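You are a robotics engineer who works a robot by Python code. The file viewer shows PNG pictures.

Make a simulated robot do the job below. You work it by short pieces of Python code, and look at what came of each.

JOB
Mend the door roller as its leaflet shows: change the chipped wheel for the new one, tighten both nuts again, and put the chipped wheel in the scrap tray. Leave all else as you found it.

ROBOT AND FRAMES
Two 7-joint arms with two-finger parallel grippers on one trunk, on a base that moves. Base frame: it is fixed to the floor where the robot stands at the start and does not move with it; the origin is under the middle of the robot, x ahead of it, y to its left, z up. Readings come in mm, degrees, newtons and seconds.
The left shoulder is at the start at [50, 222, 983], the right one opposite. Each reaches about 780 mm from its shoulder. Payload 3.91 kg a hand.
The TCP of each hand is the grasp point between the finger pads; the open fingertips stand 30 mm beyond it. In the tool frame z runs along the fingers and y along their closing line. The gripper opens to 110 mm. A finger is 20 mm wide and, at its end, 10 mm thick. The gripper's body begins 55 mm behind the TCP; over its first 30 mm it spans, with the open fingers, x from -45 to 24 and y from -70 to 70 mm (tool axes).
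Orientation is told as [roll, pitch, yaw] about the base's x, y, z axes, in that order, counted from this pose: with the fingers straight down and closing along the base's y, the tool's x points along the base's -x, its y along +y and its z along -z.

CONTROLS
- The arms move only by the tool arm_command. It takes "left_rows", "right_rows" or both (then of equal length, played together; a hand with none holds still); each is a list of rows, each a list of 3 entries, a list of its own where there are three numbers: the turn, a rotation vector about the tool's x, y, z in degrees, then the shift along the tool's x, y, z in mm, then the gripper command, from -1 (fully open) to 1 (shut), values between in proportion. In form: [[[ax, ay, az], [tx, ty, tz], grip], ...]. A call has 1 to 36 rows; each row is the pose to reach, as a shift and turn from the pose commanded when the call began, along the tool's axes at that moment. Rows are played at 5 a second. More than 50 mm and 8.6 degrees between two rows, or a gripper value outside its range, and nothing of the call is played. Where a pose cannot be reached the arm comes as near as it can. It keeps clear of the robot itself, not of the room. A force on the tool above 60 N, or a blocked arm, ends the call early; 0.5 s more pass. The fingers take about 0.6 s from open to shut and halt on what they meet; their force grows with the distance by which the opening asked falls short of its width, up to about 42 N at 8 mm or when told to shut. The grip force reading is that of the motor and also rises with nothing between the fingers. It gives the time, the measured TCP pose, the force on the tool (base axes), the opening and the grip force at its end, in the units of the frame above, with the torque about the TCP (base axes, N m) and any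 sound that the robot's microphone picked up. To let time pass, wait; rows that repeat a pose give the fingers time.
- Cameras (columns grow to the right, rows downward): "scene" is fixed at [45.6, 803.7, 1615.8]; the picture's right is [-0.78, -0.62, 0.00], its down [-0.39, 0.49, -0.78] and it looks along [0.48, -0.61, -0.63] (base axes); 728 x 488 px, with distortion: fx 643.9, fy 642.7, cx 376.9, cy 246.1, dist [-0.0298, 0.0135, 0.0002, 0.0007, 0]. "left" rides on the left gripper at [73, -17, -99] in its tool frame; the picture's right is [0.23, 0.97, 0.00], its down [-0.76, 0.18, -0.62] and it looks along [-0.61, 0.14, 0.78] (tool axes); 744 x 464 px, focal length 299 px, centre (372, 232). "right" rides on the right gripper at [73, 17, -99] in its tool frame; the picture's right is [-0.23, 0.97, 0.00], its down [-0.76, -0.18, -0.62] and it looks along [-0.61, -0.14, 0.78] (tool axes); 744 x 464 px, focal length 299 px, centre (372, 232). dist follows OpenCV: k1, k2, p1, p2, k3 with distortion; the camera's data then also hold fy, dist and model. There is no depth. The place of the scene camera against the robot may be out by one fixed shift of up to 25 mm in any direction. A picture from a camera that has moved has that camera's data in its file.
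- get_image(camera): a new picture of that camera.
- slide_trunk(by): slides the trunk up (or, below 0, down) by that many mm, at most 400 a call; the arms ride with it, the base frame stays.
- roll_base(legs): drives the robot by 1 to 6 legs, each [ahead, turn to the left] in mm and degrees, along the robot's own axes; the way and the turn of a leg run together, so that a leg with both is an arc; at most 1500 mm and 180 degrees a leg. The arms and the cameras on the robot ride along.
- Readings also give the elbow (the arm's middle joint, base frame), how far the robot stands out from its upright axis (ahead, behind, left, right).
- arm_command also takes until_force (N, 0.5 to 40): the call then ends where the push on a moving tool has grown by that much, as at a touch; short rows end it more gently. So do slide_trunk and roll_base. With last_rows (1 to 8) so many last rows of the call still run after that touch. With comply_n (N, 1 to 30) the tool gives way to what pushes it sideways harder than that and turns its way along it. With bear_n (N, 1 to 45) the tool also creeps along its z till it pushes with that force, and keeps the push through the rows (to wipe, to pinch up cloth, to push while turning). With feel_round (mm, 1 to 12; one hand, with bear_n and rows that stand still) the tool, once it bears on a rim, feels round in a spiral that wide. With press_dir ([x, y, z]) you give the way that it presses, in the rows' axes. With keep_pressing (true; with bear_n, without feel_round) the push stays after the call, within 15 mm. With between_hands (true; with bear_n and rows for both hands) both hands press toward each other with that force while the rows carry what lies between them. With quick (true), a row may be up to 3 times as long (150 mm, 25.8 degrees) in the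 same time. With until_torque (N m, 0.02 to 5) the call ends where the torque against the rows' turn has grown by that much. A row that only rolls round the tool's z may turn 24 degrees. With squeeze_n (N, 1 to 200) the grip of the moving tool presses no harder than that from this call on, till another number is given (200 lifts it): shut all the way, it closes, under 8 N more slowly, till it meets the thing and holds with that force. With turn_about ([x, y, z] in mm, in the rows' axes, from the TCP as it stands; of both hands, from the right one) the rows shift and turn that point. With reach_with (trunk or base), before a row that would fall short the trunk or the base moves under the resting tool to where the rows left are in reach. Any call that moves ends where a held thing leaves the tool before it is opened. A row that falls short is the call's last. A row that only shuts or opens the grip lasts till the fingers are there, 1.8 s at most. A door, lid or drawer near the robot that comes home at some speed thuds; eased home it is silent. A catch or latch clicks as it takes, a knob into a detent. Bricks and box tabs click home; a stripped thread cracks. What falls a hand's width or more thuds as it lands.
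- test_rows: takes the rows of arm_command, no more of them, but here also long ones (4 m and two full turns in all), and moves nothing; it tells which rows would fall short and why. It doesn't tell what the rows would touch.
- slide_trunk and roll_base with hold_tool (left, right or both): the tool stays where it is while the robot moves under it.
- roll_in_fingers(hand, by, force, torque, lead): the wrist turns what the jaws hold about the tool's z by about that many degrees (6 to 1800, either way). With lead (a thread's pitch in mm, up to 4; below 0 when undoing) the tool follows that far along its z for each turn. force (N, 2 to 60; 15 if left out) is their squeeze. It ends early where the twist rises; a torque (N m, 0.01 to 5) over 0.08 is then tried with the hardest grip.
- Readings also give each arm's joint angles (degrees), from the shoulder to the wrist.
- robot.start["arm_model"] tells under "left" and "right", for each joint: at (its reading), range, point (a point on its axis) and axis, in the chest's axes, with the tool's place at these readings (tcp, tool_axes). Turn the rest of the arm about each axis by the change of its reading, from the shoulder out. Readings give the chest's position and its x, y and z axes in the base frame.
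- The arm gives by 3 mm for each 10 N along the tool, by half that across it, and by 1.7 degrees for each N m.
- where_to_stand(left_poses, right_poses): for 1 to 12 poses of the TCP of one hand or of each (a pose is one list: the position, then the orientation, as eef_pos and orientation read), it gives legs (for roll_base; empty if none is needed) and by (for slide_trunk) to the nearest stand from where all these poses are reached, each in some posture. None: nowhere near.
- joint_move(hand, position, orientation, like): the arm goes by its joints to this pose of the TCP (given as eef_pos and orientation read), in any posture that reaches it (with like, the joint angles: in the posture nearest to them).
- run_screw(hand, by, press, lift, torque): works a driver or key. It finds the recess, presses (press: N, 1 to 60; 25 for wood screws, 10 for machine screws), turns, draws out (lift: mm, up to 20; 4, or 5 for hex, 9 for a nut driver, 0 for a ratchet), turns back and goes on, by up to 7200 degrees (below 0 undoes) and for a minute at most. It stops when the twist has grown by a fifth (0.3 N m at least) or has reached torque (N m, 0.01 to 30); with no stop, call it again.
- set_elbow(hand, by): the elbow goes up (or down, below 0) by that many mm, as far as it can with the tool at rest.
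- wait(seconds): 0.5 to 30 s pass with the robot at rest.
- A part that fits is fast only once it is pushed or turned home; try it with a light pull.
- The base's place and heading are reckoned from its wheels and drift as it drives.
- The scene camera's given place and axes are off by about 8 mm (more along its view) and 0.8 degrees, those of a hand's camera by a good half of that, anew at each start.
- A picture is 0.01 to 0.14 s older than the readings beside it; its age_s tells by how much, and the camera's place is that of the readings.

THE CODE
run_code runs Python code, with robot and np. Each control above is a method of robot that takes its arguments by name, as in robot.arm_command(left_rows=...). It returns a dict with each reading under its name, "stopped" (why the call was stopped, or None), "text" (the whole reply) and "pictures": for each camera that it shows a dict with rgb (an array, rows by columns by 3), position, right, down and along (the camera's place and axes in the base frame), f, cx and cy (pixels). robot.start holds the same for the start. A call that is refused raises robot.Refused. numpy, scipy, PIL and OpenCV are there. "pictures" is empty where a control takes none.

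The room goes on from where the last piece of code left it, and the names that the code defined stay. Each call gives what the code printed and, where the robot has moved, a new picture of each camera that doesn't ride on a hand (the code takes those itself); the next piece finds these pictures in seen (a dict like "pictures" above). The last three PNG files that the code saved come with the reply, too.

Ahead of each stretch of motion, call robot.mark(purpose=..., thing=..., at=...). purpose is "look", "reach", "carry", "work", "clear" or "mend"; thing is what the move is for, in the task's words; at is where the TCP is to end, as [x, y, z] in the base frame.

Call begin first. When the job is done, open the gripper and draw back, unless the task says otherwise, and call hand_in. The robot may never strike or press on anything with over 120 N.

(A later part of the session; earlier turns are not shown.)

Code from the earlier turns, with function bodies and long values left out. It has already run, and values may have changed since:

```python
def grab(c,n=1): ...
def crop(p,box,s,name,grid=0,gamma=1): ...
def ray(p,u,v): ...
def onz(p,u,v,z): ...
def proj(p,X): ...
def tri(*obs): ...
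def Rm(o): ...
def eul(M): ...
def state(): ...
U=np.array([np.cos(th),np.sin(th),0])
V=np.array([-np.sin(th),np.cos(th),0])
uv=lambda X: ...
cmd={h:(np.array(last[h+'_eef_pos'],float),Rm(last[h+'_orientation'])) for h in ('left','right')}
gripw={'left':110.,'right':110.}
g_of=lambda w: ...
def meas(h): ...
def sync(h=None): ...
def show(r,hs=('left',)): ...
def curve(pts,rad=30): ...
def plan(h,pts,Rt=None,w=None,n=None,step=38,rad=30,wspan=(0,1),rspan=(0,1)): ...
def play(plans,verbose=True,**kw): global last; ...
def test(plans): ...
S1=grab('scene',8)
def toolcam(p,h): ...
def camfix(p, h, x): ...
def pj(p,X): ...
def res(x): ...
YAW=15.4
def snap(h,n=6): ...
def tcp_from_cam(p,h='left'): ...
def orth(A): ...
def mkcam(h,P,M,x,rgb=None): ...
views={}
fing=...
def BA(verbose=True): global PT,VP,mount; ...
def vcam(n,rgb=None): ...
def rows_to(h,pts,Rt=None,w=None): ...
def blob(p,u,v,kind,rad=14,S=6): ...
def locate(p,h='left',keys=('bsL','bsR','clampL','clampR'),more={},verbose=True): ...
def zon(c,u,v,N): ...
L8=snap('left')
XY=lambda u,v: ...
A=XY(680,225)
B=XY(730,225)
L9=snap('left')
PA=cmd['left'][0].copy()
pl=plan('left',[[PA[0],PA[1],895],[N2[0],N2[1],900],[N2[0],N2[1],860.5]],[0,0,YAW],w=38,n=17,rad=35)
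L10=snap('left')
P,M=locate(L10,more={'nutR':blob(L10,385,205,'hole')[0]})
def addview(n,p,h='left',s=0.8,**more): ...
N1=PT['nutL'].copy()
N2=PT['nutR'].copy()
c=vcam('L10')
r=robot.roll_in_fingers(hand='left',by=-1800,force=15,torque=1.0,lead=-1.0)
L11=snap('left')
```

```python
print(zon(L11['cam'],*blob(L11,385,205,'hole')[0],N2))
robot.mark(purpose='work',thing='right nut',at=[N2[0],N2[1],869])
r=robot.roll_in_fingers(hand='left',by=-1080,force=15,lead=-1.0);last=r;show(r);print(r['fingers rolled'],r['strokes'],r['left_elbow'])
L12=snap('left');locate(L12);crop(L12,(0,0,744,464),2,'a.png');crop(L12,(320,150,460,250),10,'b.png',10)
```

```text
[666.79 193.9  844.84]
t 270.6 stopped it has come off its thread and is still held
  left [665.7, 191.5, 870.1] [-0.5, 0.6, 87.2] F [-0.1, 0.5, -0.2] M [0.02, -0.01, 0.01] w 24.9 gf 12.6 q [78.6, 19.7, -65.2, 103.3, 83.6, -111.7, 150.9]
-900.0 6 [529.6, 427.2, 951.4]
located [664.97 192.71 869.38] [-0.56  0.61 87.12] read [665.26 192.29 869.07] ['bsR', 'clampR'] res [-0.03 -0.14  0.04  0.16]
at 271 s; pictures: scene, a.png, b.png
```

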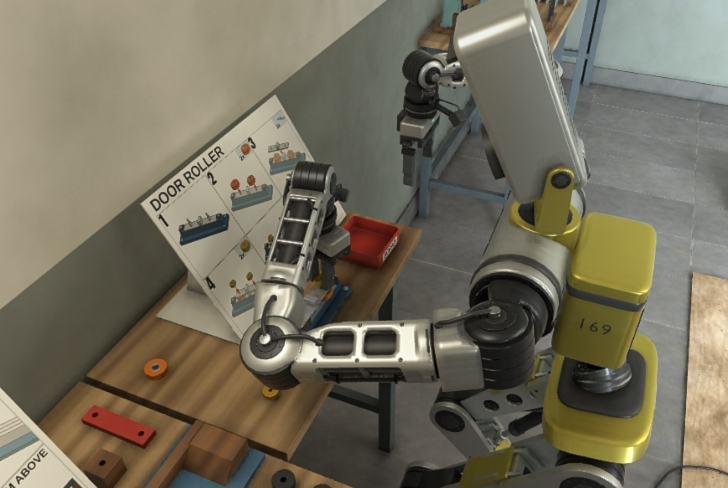

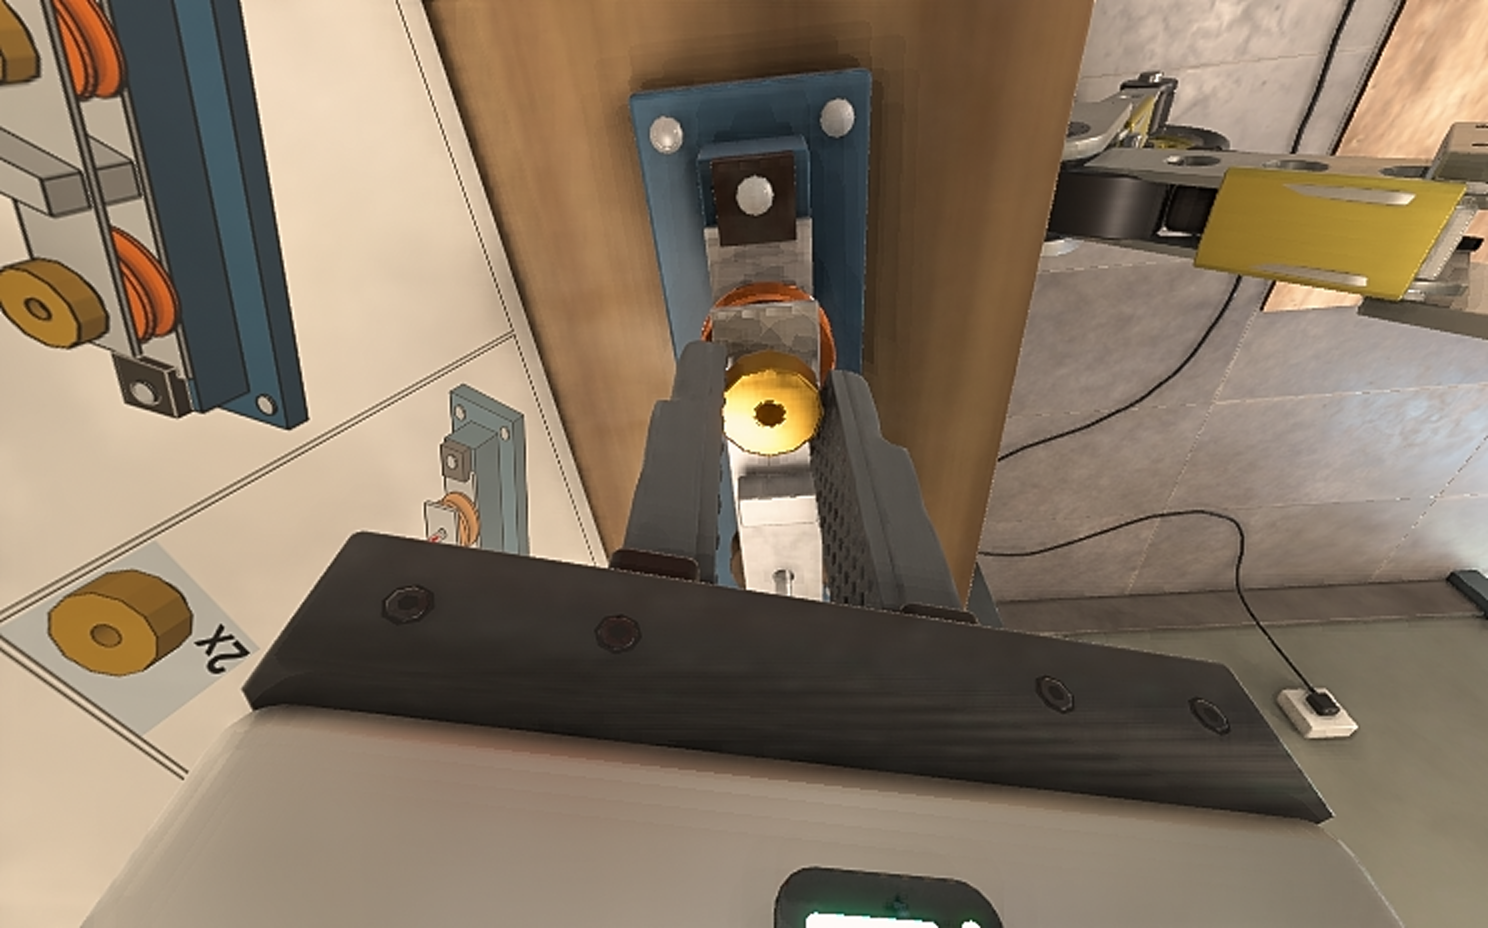

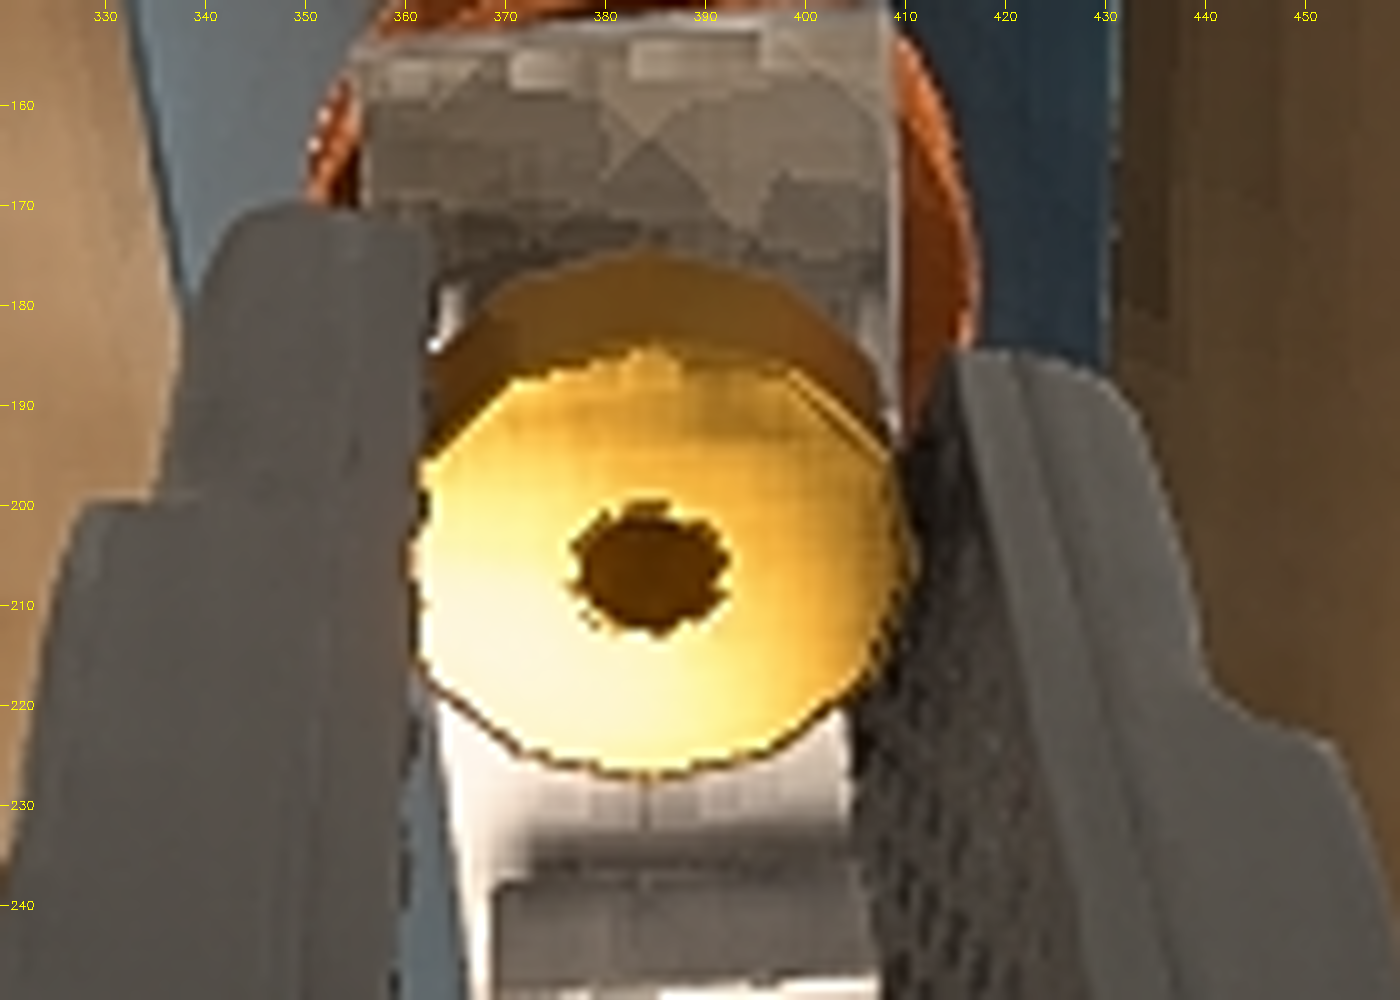

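```python
cmd['left']=L12['vp'];gripw['left']=0;sync('right')
B=XY(728,238);P=cmd['left'][0];TAB=(N1+N2)/2
robot.mark(purpose='carry',thing='right nut',at=[*B,813])
pl={'left':plan('left',[[P[0],P[1],895],[*B,890],[*B,817.5]],[0,0,YAW],w=0,n=21,rad=32,rspan=(0.05,0.95)),
    'right':plan('right',[[TAB[0],TAB[1],930],[TAB[0],TAB[1],892]],[0,0,YAW],w=32,n=21,rad=70)}
test(pl)
r=play(pl,squeeze_n=20);print(r['left_elbow'],r['right_elbow'])
if not r['stopped']:
    pl=rows_to('left',[[*B,z] for z in np.arange(816.3,805,-1.2)],w=0)
    r=play({'left':pl},until_force=2)
L13=snap('left');locate(L13);R3=snap('right');locate(R3,'right');crop(L13,(0,0,744,464),2,'a.png');crop(R3,(0,0,744,464),2,'b.png');crop(R3,(270,120,450,240),8,'c.png',10)
```

```text
every row is in reach
t 275.1 stopped None
  left [637.0, 424.2, 816.3] [-0.2, -0.1, 15.1] F [0.1, -0.7, -0.3] M [-0.03, -0.03, -0.01] w 24.4 gf 20.1 q [81.5, 58.1, -79.2, 104.2, 86.7, -94.4, 44.6]
  right [652.2, 234.7, 890.3] [-0.1, 0.0, 15.6] F [0.2, -0.1, 0.0] M [0.0, -0.01, 0.03] w 32.3 gf 0.0 q [109.0, -1.8, -98.2, 80.8, -69.8, 84.9, -99.1]
[378.2, 545.1, 985.3] [663.1, -54.1, 1102.8]
t 277.0 stopped stopped in row 7 (left hand): the force on the tool changed by as much as was asked; the commanded pose now lies on the row's line, as far along as the tool got
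  left [638.9, 424.0, 812.3] [-0.3, -0.1, 15.2] F [0.7, 0.5, -0.4] M [0.0, 0.0, 0.0] w 24.4 gf 19.9 q [80.9, 58.1, -79.4, 104.2, 86.2, -93.8, 44.5]
located [637.82 423.8  811.8 ] [-0.25 -0.1  15.19] read [637.93 424.51 811.44] ['clampL'] res [-0.02 -0.  ]
located [651.   234.42 890.67] [-0.1  -0.01 15.49] read [652.11 234.38 891.3 ] ['bsL', 'bsR', 'clampL', 'clampR'] res [ 0.02  0.13 -0.09 -0.25  0.01  0.09  0.06 -0.12]
at 277 s; pictures: scene, a.png, b.png, c.png
```

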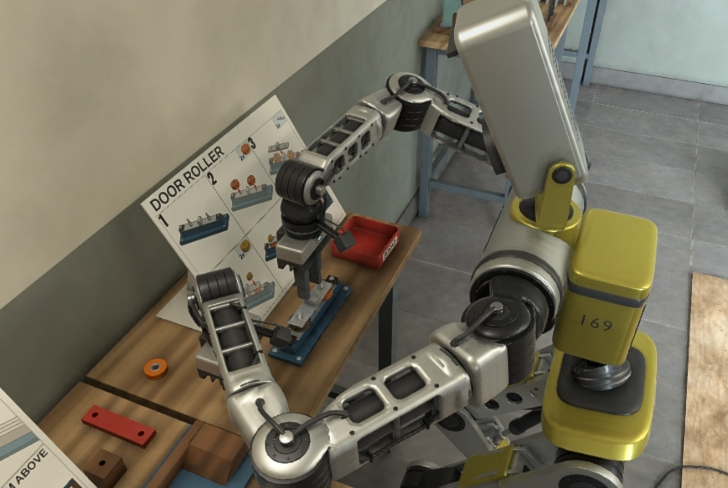

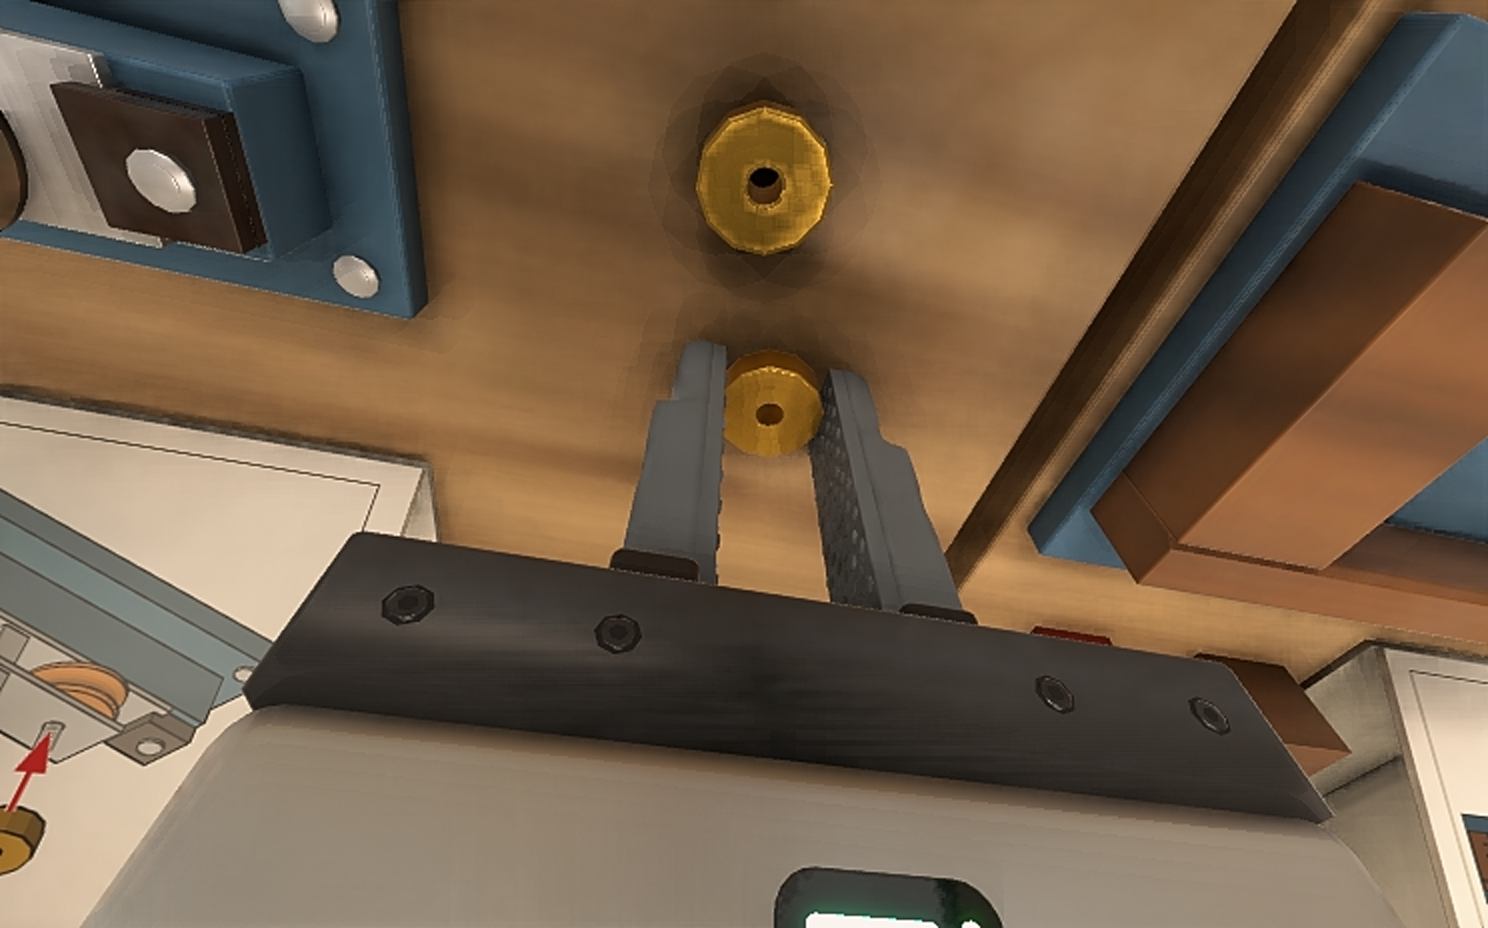

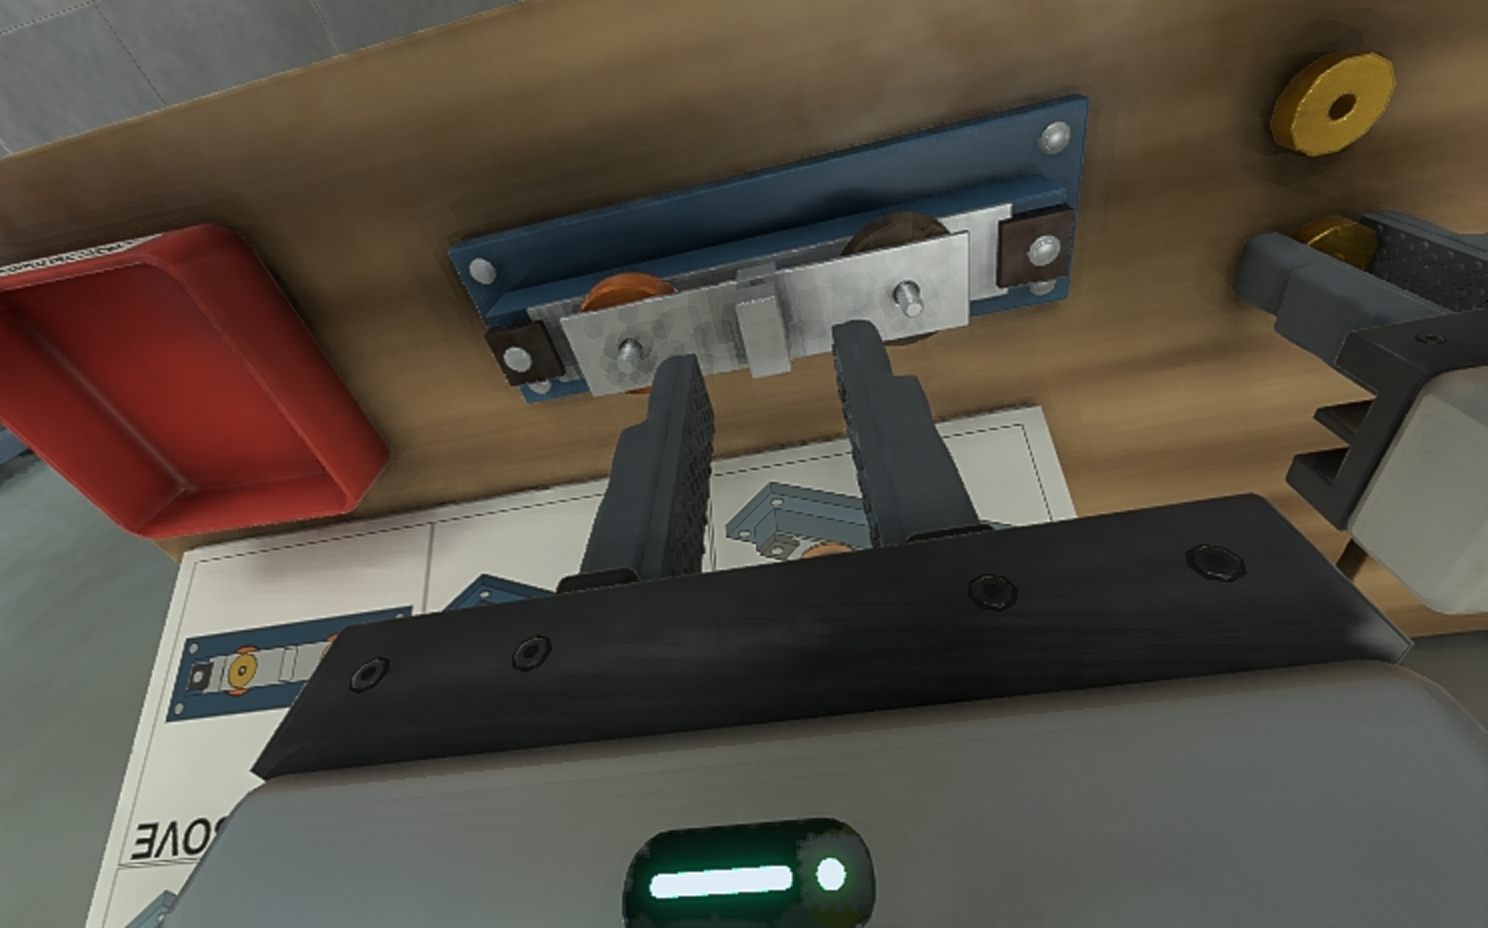

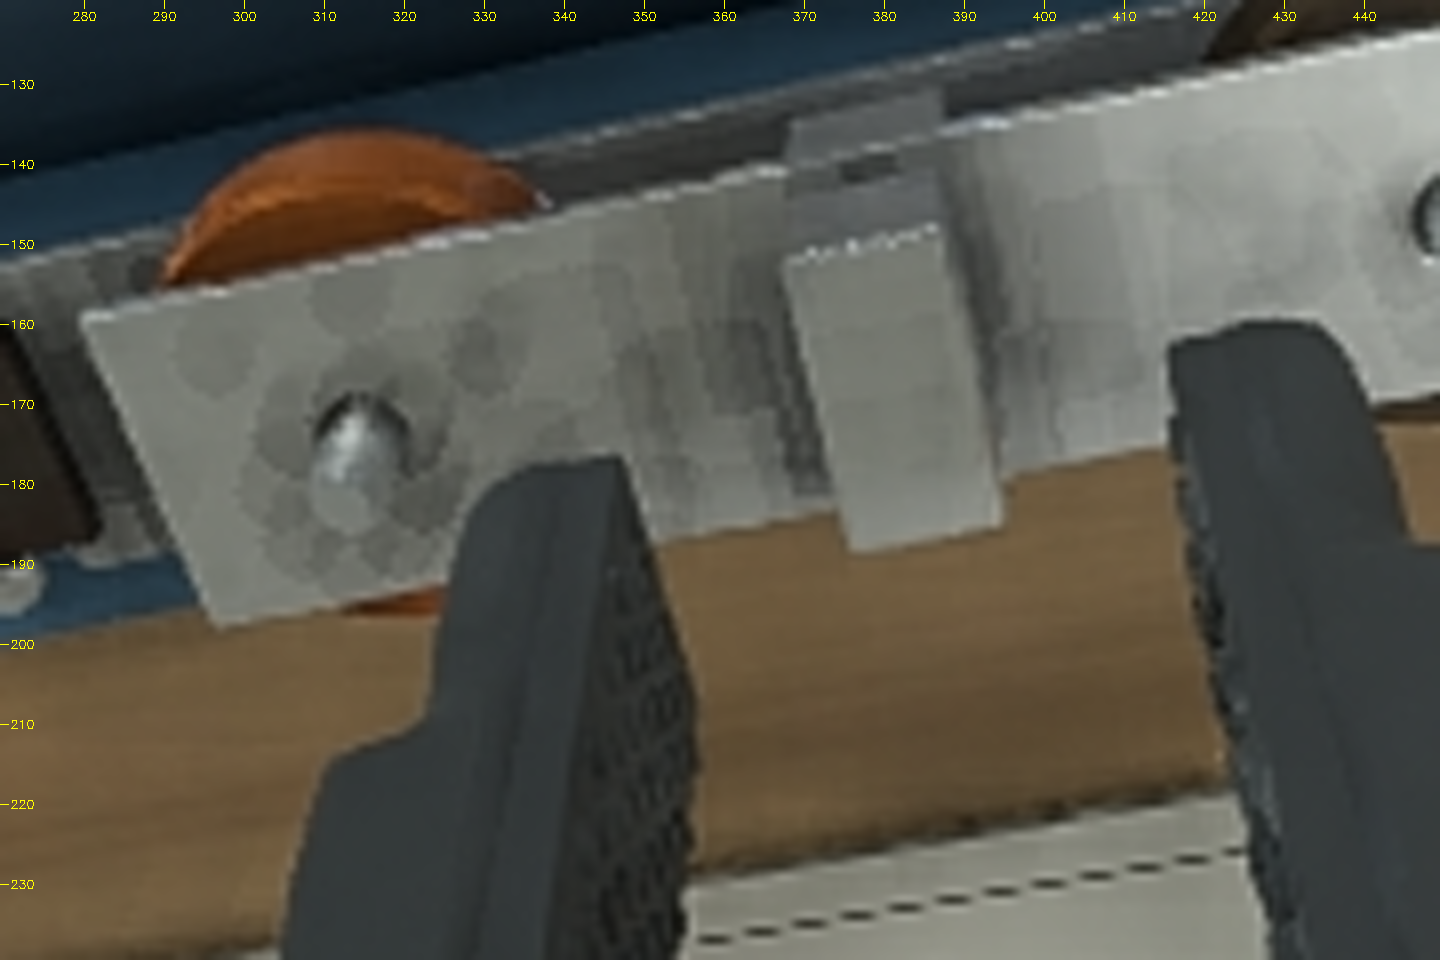

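```python
fing['right']+=[(1,-16.15,347.2,176.2),(-1,-16.15,356.7,207.5),(1,16.15,415.3,162.5)]
addview('R3',R3,'right');addview('L11',L11);addview('L12',L12)
BA(False);print(mount,VP['R3'][0]);N1=PT['nutL'].copy();N2=PT['nutR'].copy()
c=vcam('R3')
tc=np.array([onz(c,u,v,836.5) for u,v in [(367.2,151.8),(387.2,147.3),(395,184.8),(375.6,188.8)]]);print(tc,tc.mean(0),(N1+N2)/2,np.linalg.norm(np.diff(tc,axis=0),axis=1))
pc=np.array([onz(c,u,v,826) for u,v in [(279.2,158.6),(484,115.6),(484.3,162),(296.5,198.2)]]);print(pc,pc.mean(0),np.linalg.norm(np.diff(pc,axis=0),axis=1))
hd=lambda a:np.degrees(np.arctan2(-a[0],a[1]))
print(hd(pc[1]-pc[0]),hd(pc[2]-pc[3]),hd(N1-N2),hd(PT['clampL']-PT['clampR']))
print(zon(c,312.3,183,N2),zon(c,314.5,175,N2))
```

```text
{'left': array([ 2.7 , -6.32, -0.41,  0.11, -0.04,  0.02]), 'right': array([ 0.89, -5.18, -1.65,  0.55,  0.22, -0.3 ])} [651.16 234.38 890.91]
[[644.16 225.03 836.5 ]
 [641.03 235.76 836.5 ]
 [663.78 242.14 836.5 ]
 [667.09 230.87 836.5 ]] [654.02 233.45 836.5 ] [654.26 233.72 838.94] [11.17 23.63 11.74]
[[655.7  172.77 826.  ]
 [624.96 287.05 826.  ]
 [651.53 294.72 826.  ]
 [683.   180.01 826.  ]] [653.8  233.64 826.  ] [118.35  27.66 118.94]
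15.055359924896528 15.339179513741497 15.400054157512454 15.348386302927265
[665.31 193.39 836.26] [665.2  193.11 826.53]
at 277 s; pictures: none, as the robot has not moved
```

```python
cmd['left']=L13['vp'];PB=cmd['left'][0].copy();cmd['right']=(VP['R3'][0].copy(),VP['R3'][1].copy())
TAB=np.array([654.0,233.5]);PY=15.3
robot.mark(purpose='clear',thing='right nut',at=[*PB[:2],890])
r=play({'left':rows_to('left',[PB],w=38)},verbose=False)
robot.mark(purpose='reach',thing='top plate',at=[*TAB,858.5])
pl={'left':plan('left',[[PB[0],PB[1],890]],[0,0,YAW],w=52,n=6,wspan=(0.4,1)),'right':plan('right',[[*TAB,880],[*TAB,858.5]],[0,0,PY],w=22,n=6,rad=8)}
r=play(pl)
R4=snap('right');P,M=locate(R4,'right');print(M.T@(np.r_[TAB,836.5]-P));crop(R4,(270,130,510,250),6,'c.png',10)
L14=snap('left');locate(L14);crop(L14,(0,0,744,464),2,'a.png')
```

```text
t 279.5 stopped None
  left [637.4, 421.5, 890.8] [0.2, 0.0, 15.6] F [-0.5, 0.0, 0.2] M [0.04, -0.01, 0.04] w 51.8 gf 0.1 q [88.6, 56.3, -74.2, 102.5, 92.4, -104.5, 45.8]
  right [654.4, 232.8, 858.1] [-0.1, 0.0, 15.2] F [-0.4, 1.0, 0.2] M [0.0, 0.0, -0.04] w 22.4 gf 0.0 q [105.8, -1.5, -100.7, 82.0, -72.6, 81.8, -98.3]
located [654.33 232.57 858.35] [-0.15  0.05 15.28] read [654.78 232.43 858.78] ['bsL', 'bsR', 'clampL', 'clampR'] res [ 0.01 -0.37  0.09 -0.   -0.1   0.11  0.02  0.13]
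[ 0.06  1.04 21.85]
located [638.08 421.99 890.25] [ 0.08 -0.01 15.58] read [637.31 422.18 889.96] ['clampL'] res [-0.03  0.03]
at 280 s; pictures: scene, c.png, a.png
```

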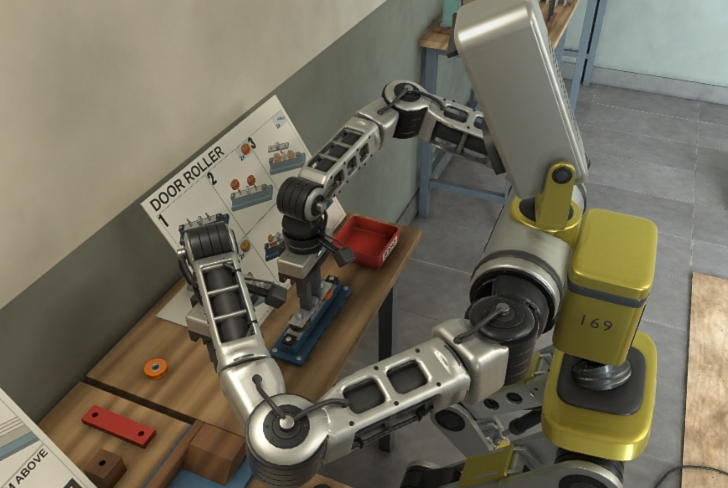

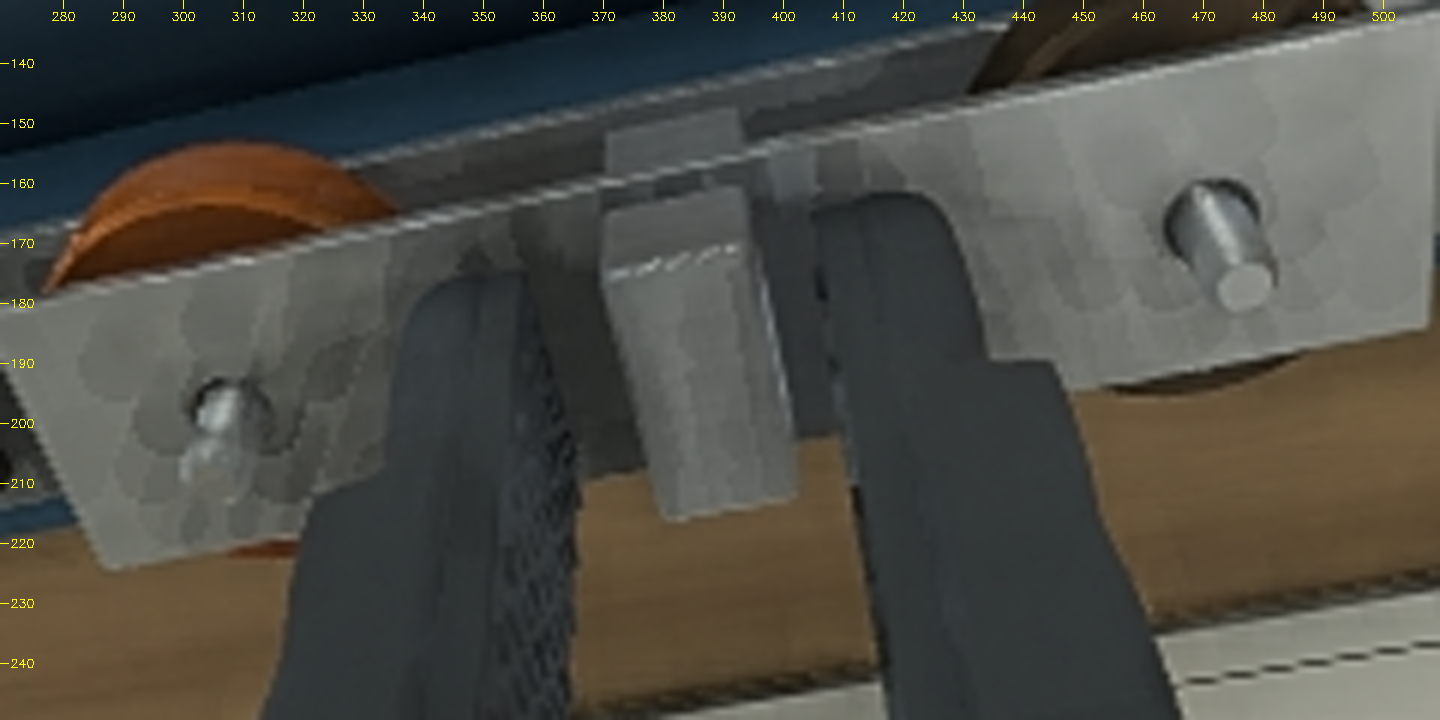

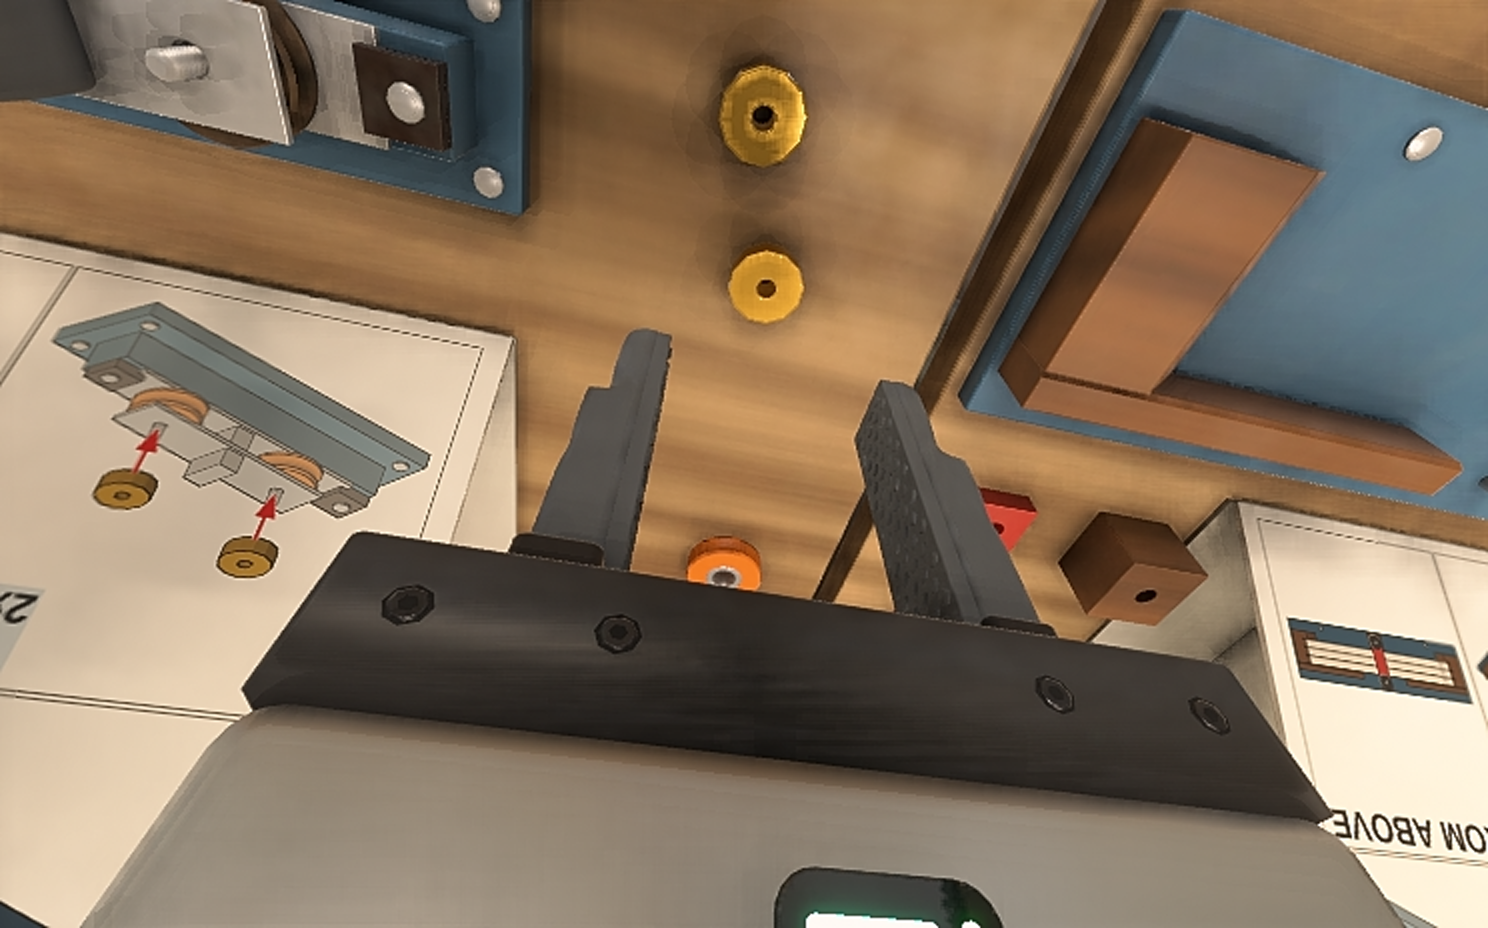

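```python
cmd['right']=R4['vp']
robot.mark(purpose='reach',thing='top plate',at=[*TAB,858.4])
r=play({'right':rows_to('right',[[*TAB,858.4]]*2,[0,0,PY],w=[14,0])},squeeze_n=30)
R5=snap('right');PG,MG=locate(R5,'right');crop(R5,(260,130,520,250),6,'a.png',10)
robot.mark(purpose='carry',thing='top plate',at=[*TAB,878])
r=play({'right':rows_to('right',[[*TAB,z] for z in (860,863,867,871,875,878)],w=0)},until_force=10)
R6=snap('right');locate(R6,'right');crop(R6,(260,110,520,250),6,'b.png',10)
```

```text
t 280.4 stopped None
  right [654.9, 234.2, 857.9] [-0.1, 0.0, 15.2] F [0.3, -0.2, -0.2] M [-0.02, -0.03, -0.01] w 11.4 gf 27.8 q [105.8, -1.8, -100.6, 81.6, -72.6, 81.9, -98.3]
located [654.44 233.97 858.19] [-0.16  0.06 15.27] read [654.46 233.79 858.32] ['bsL', 'bsR', 'clampL', 'clampR'] res [-0.04 -0.35  0.07  0.03 -0.03  0.13  0.03  0.11]
t 281.9 stopped None
  right [654.6, 234.1, 879.1] [-0.1, 0.0, 15.2] F [-0.7, -0.1, -0.7] M [-0.05, 0.03, 0.02] w 11.4 gf 27.2 q [107.5, -1.8, -98.9, 80.9, -71.1, 84.0, -98.8]
located [653.91 234.51 878.26] [-0.17  0.06 15.28] read [654.52 233.91 878.68] ['bsL', 'bsR', 'clampL', 'clampR'] res [ 0.04 -0.37  0.07 -0.08 -0.11  0.22  0.05  0.1 ]
at 282 s; pictures: scene, a.png, b.png
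```

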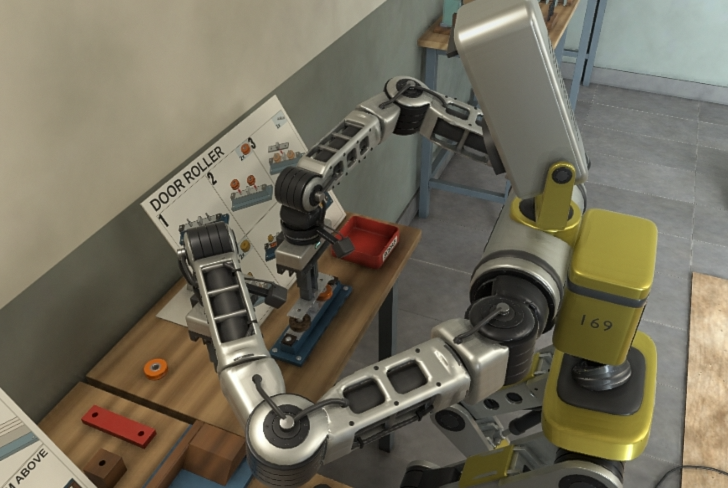

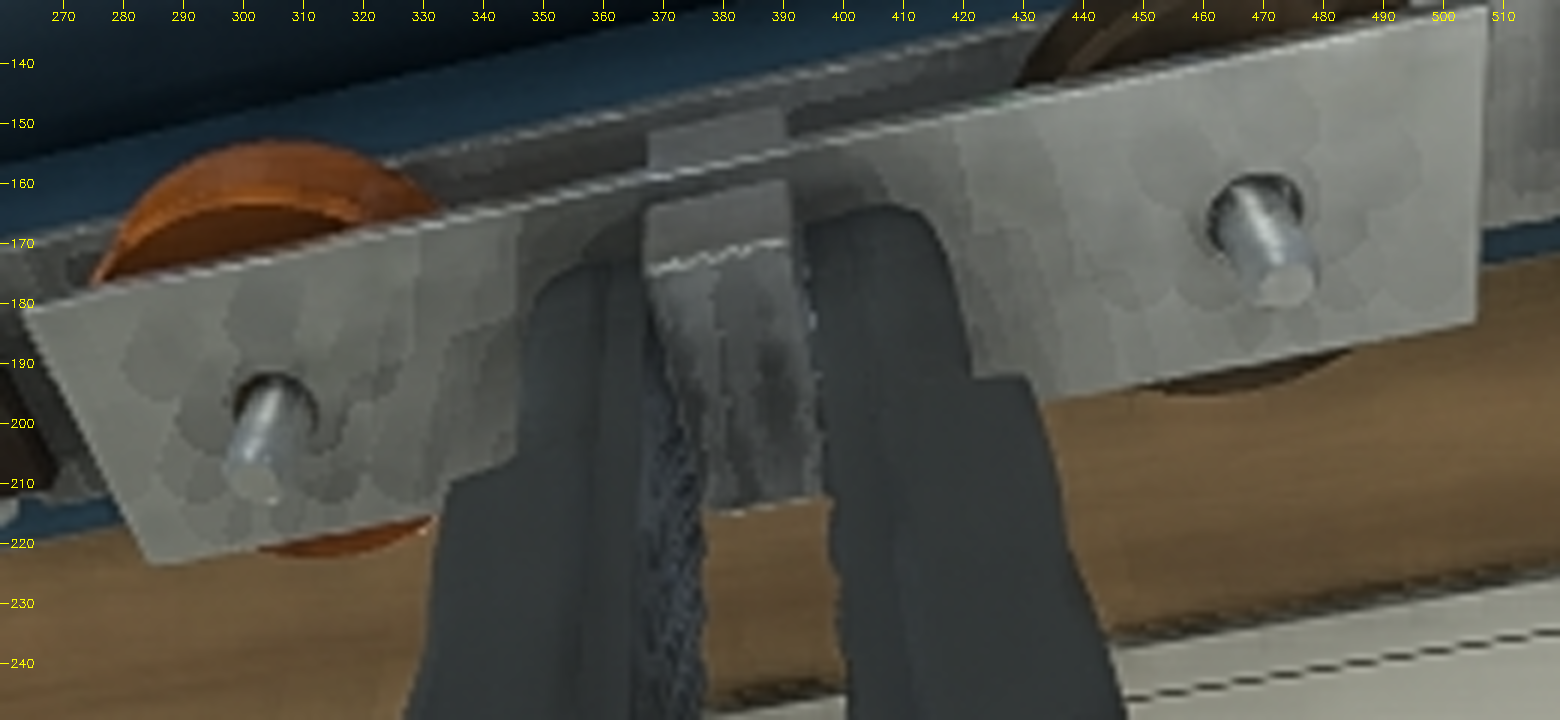

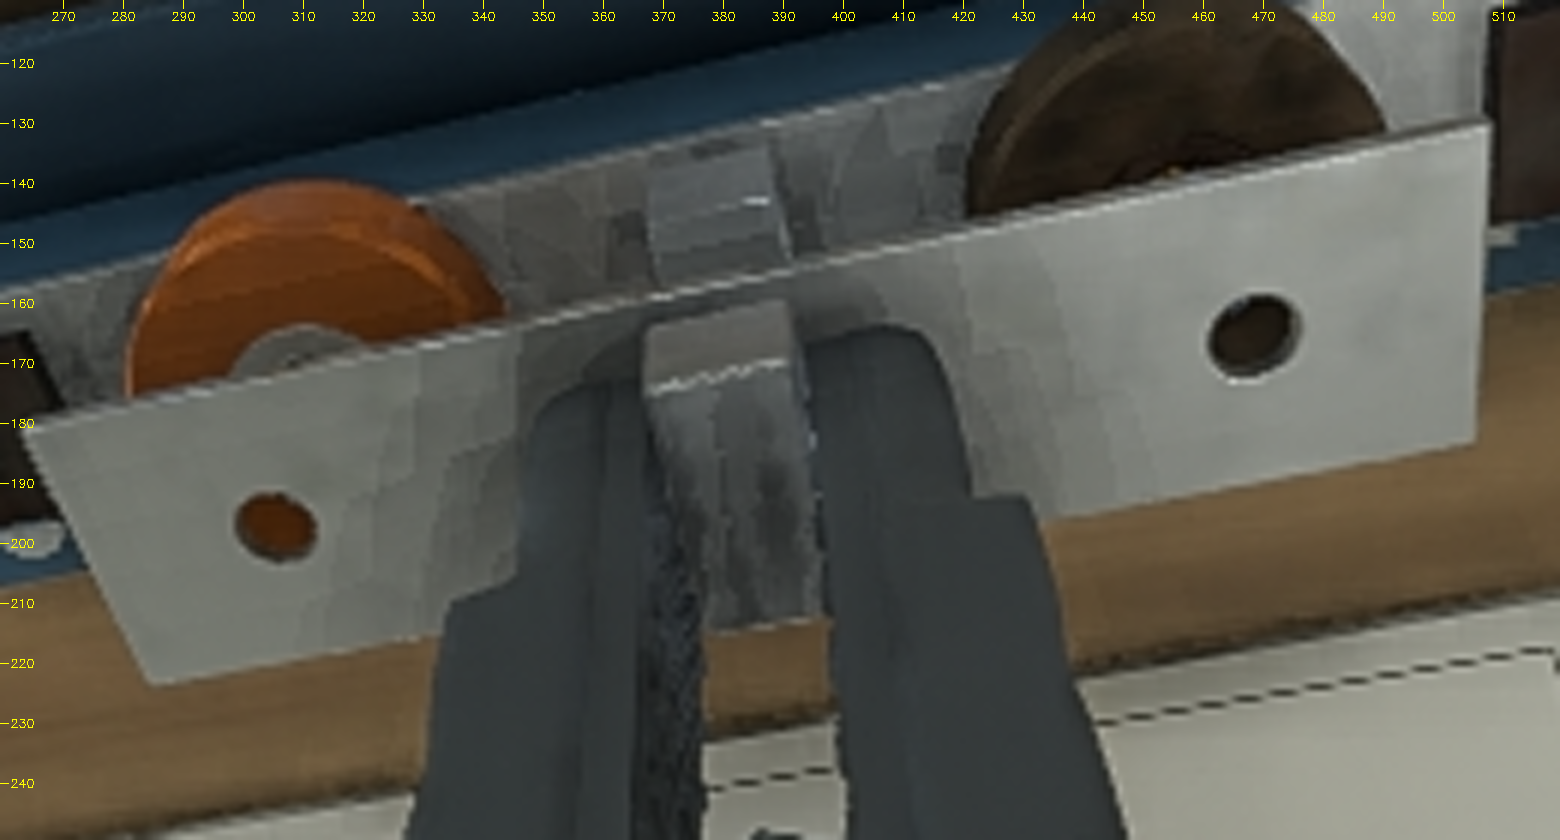

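```python
c3=vcam('R3');c2r=mkcam('right',np.array([691,-145.5,934.4]),Rm([0,0.05,16.05]),mount['right']);c10=vcam('L10');c2=vcam('L2')
X,e=tri((c3,175,255),(c10,127,201),(c2,128,187));print('tray far-left rim',uv(X),e)
zr=X[2]
print('rim',[uv(onz(c2r,u,v,zr)) for u,v in [(667,85),(512,104),(499,222)]],[uv(onz(c3,u,v,zr)) for u,v in [(84,129),(70,268)]])
print('new wheel',onz(L14['cam'],362,289,792),tri((L14['cam'],362,289),(S1,154.7,366.7)))
print('nuts',tri((L14['cam'],381.5,59),(L13['cam'],382.2,93),(c10,693,207.5),(c3,670.5,53)),onz(L14['cam'],383,144.3,792))
# wall: back edge of bench
print('back edge',uv(onz(S1,87,376,780)),uv(onz(R3['cam'],740,312,780)))
c=R6['cam']
for z in (821,823,825):
    w=np.array([onz(c,u,v,z) for u,v in [(280.3,172),(290,152.5),(310,146),(330,150.5),(341.5,162)]]);print(z,np.linalg.norm(w[:,:2]-N2[:2],axis=1))
print('block',tri((L14['cam'],661,86),(L9['cam'],724.5,252.5))[0],uv(tri((L14['cam'],661,86),(L9['cam'],724.5,252.5))[0]))
cmd['right']=R6['vp'];cmd['left']=L14['vp']
WAIT=XY(610,-345)
pl={'right':plan('right',[[*TAB,915],[*WAIT,915]],[0,0,PY],w=0,n=20,rad=40),
    'left':plan('left',[[N1[0],N1[1],895],[N1[0],N1[1],876]],[0,0,YAW-90],w=52,n=20,rad=30)}
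test(pl)
```

```text
tray far-left rim [ 741.03 -131.88  812.47] [2.3, 0.5, 1.7]
rim [array([ 642.16, -130.54,  812.47]), array([ 632.77, -231.96,  812.47]), array([ 737.86, -236.52,  812.47])] [array([ 639.23, -123.23,  812.47]), array([ 737.93, -233.11,  812.47])]
new wheel [778.06 480.29 792.  ] (array([777.38, 481.94, 787.08]), [4.1, 4.1])
nuts (array([594.9 , 397.88, 789.85]), [0.2, 0.2, 0.3, 0.4]) [638.53 423.88 792.  ]
back edge [969.67 316.19 780.  ] [981.62 404.06 780.  ]
821 [19.01 18.84 19.17 20.25 20.08]
823 [18.53 19.22 20.02 21.14 20.77]
825 [18.12 19.66 20.88 22.04 21.48]
block [530.67 533.87 814.59] [654.04 372.64 814.59]
every row is in reach
at 282 s; pictures: scene
```

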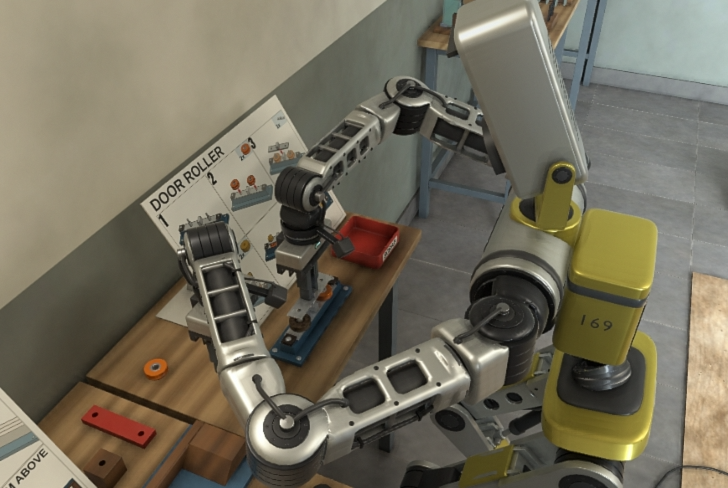

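```python
robot.mark(purpose='reach',thing='chipped wheel',at=[N1[0],N1[1],876])
r=play(pl);print(r['left_elbow'],r['right_elbow'])
L15=snap('left');P,M=locate(L15);crop(L15,(0,0,744,464),2,'a.png');crop(L15,(320,120,460,240),9,'b.png',10,gamma=0.7)
```

```text
t 286.3 stopped None
  right [680.4, -169.4, 914.2] [0.0, -0.2, 15.2] F [0.0, 0.4, -0.8] M [0.05, -0.02, -0.03] w 11.4 gf 27.6 q [117.7, 79.5, -98.1, 127.9, -74.1, 101.7, -129.5]
  left [644.1, 275.2, 874.7] [-0.1, 0.2, -74.8] F [-0.4, -0.6, -0.5] M [0.0, 0.01, -0.01] w 51.8 gf 0.0 q [90.2, 38.3, -79.0, 109.9, 94.0, -100.6, -18.9]
[466.3, 496.8, 1011.5] [546.7, -417.8, 1039.4]
located [643.64 276.56 874.5 ] [ -0.05   0.18 -74.79] read [643.95 275.48 874.42] ['bsL', 'clampL'] res [-0.06 -0.08  0.06  0.04]
at 286 s; pictures: scene, a.png, b.png
```

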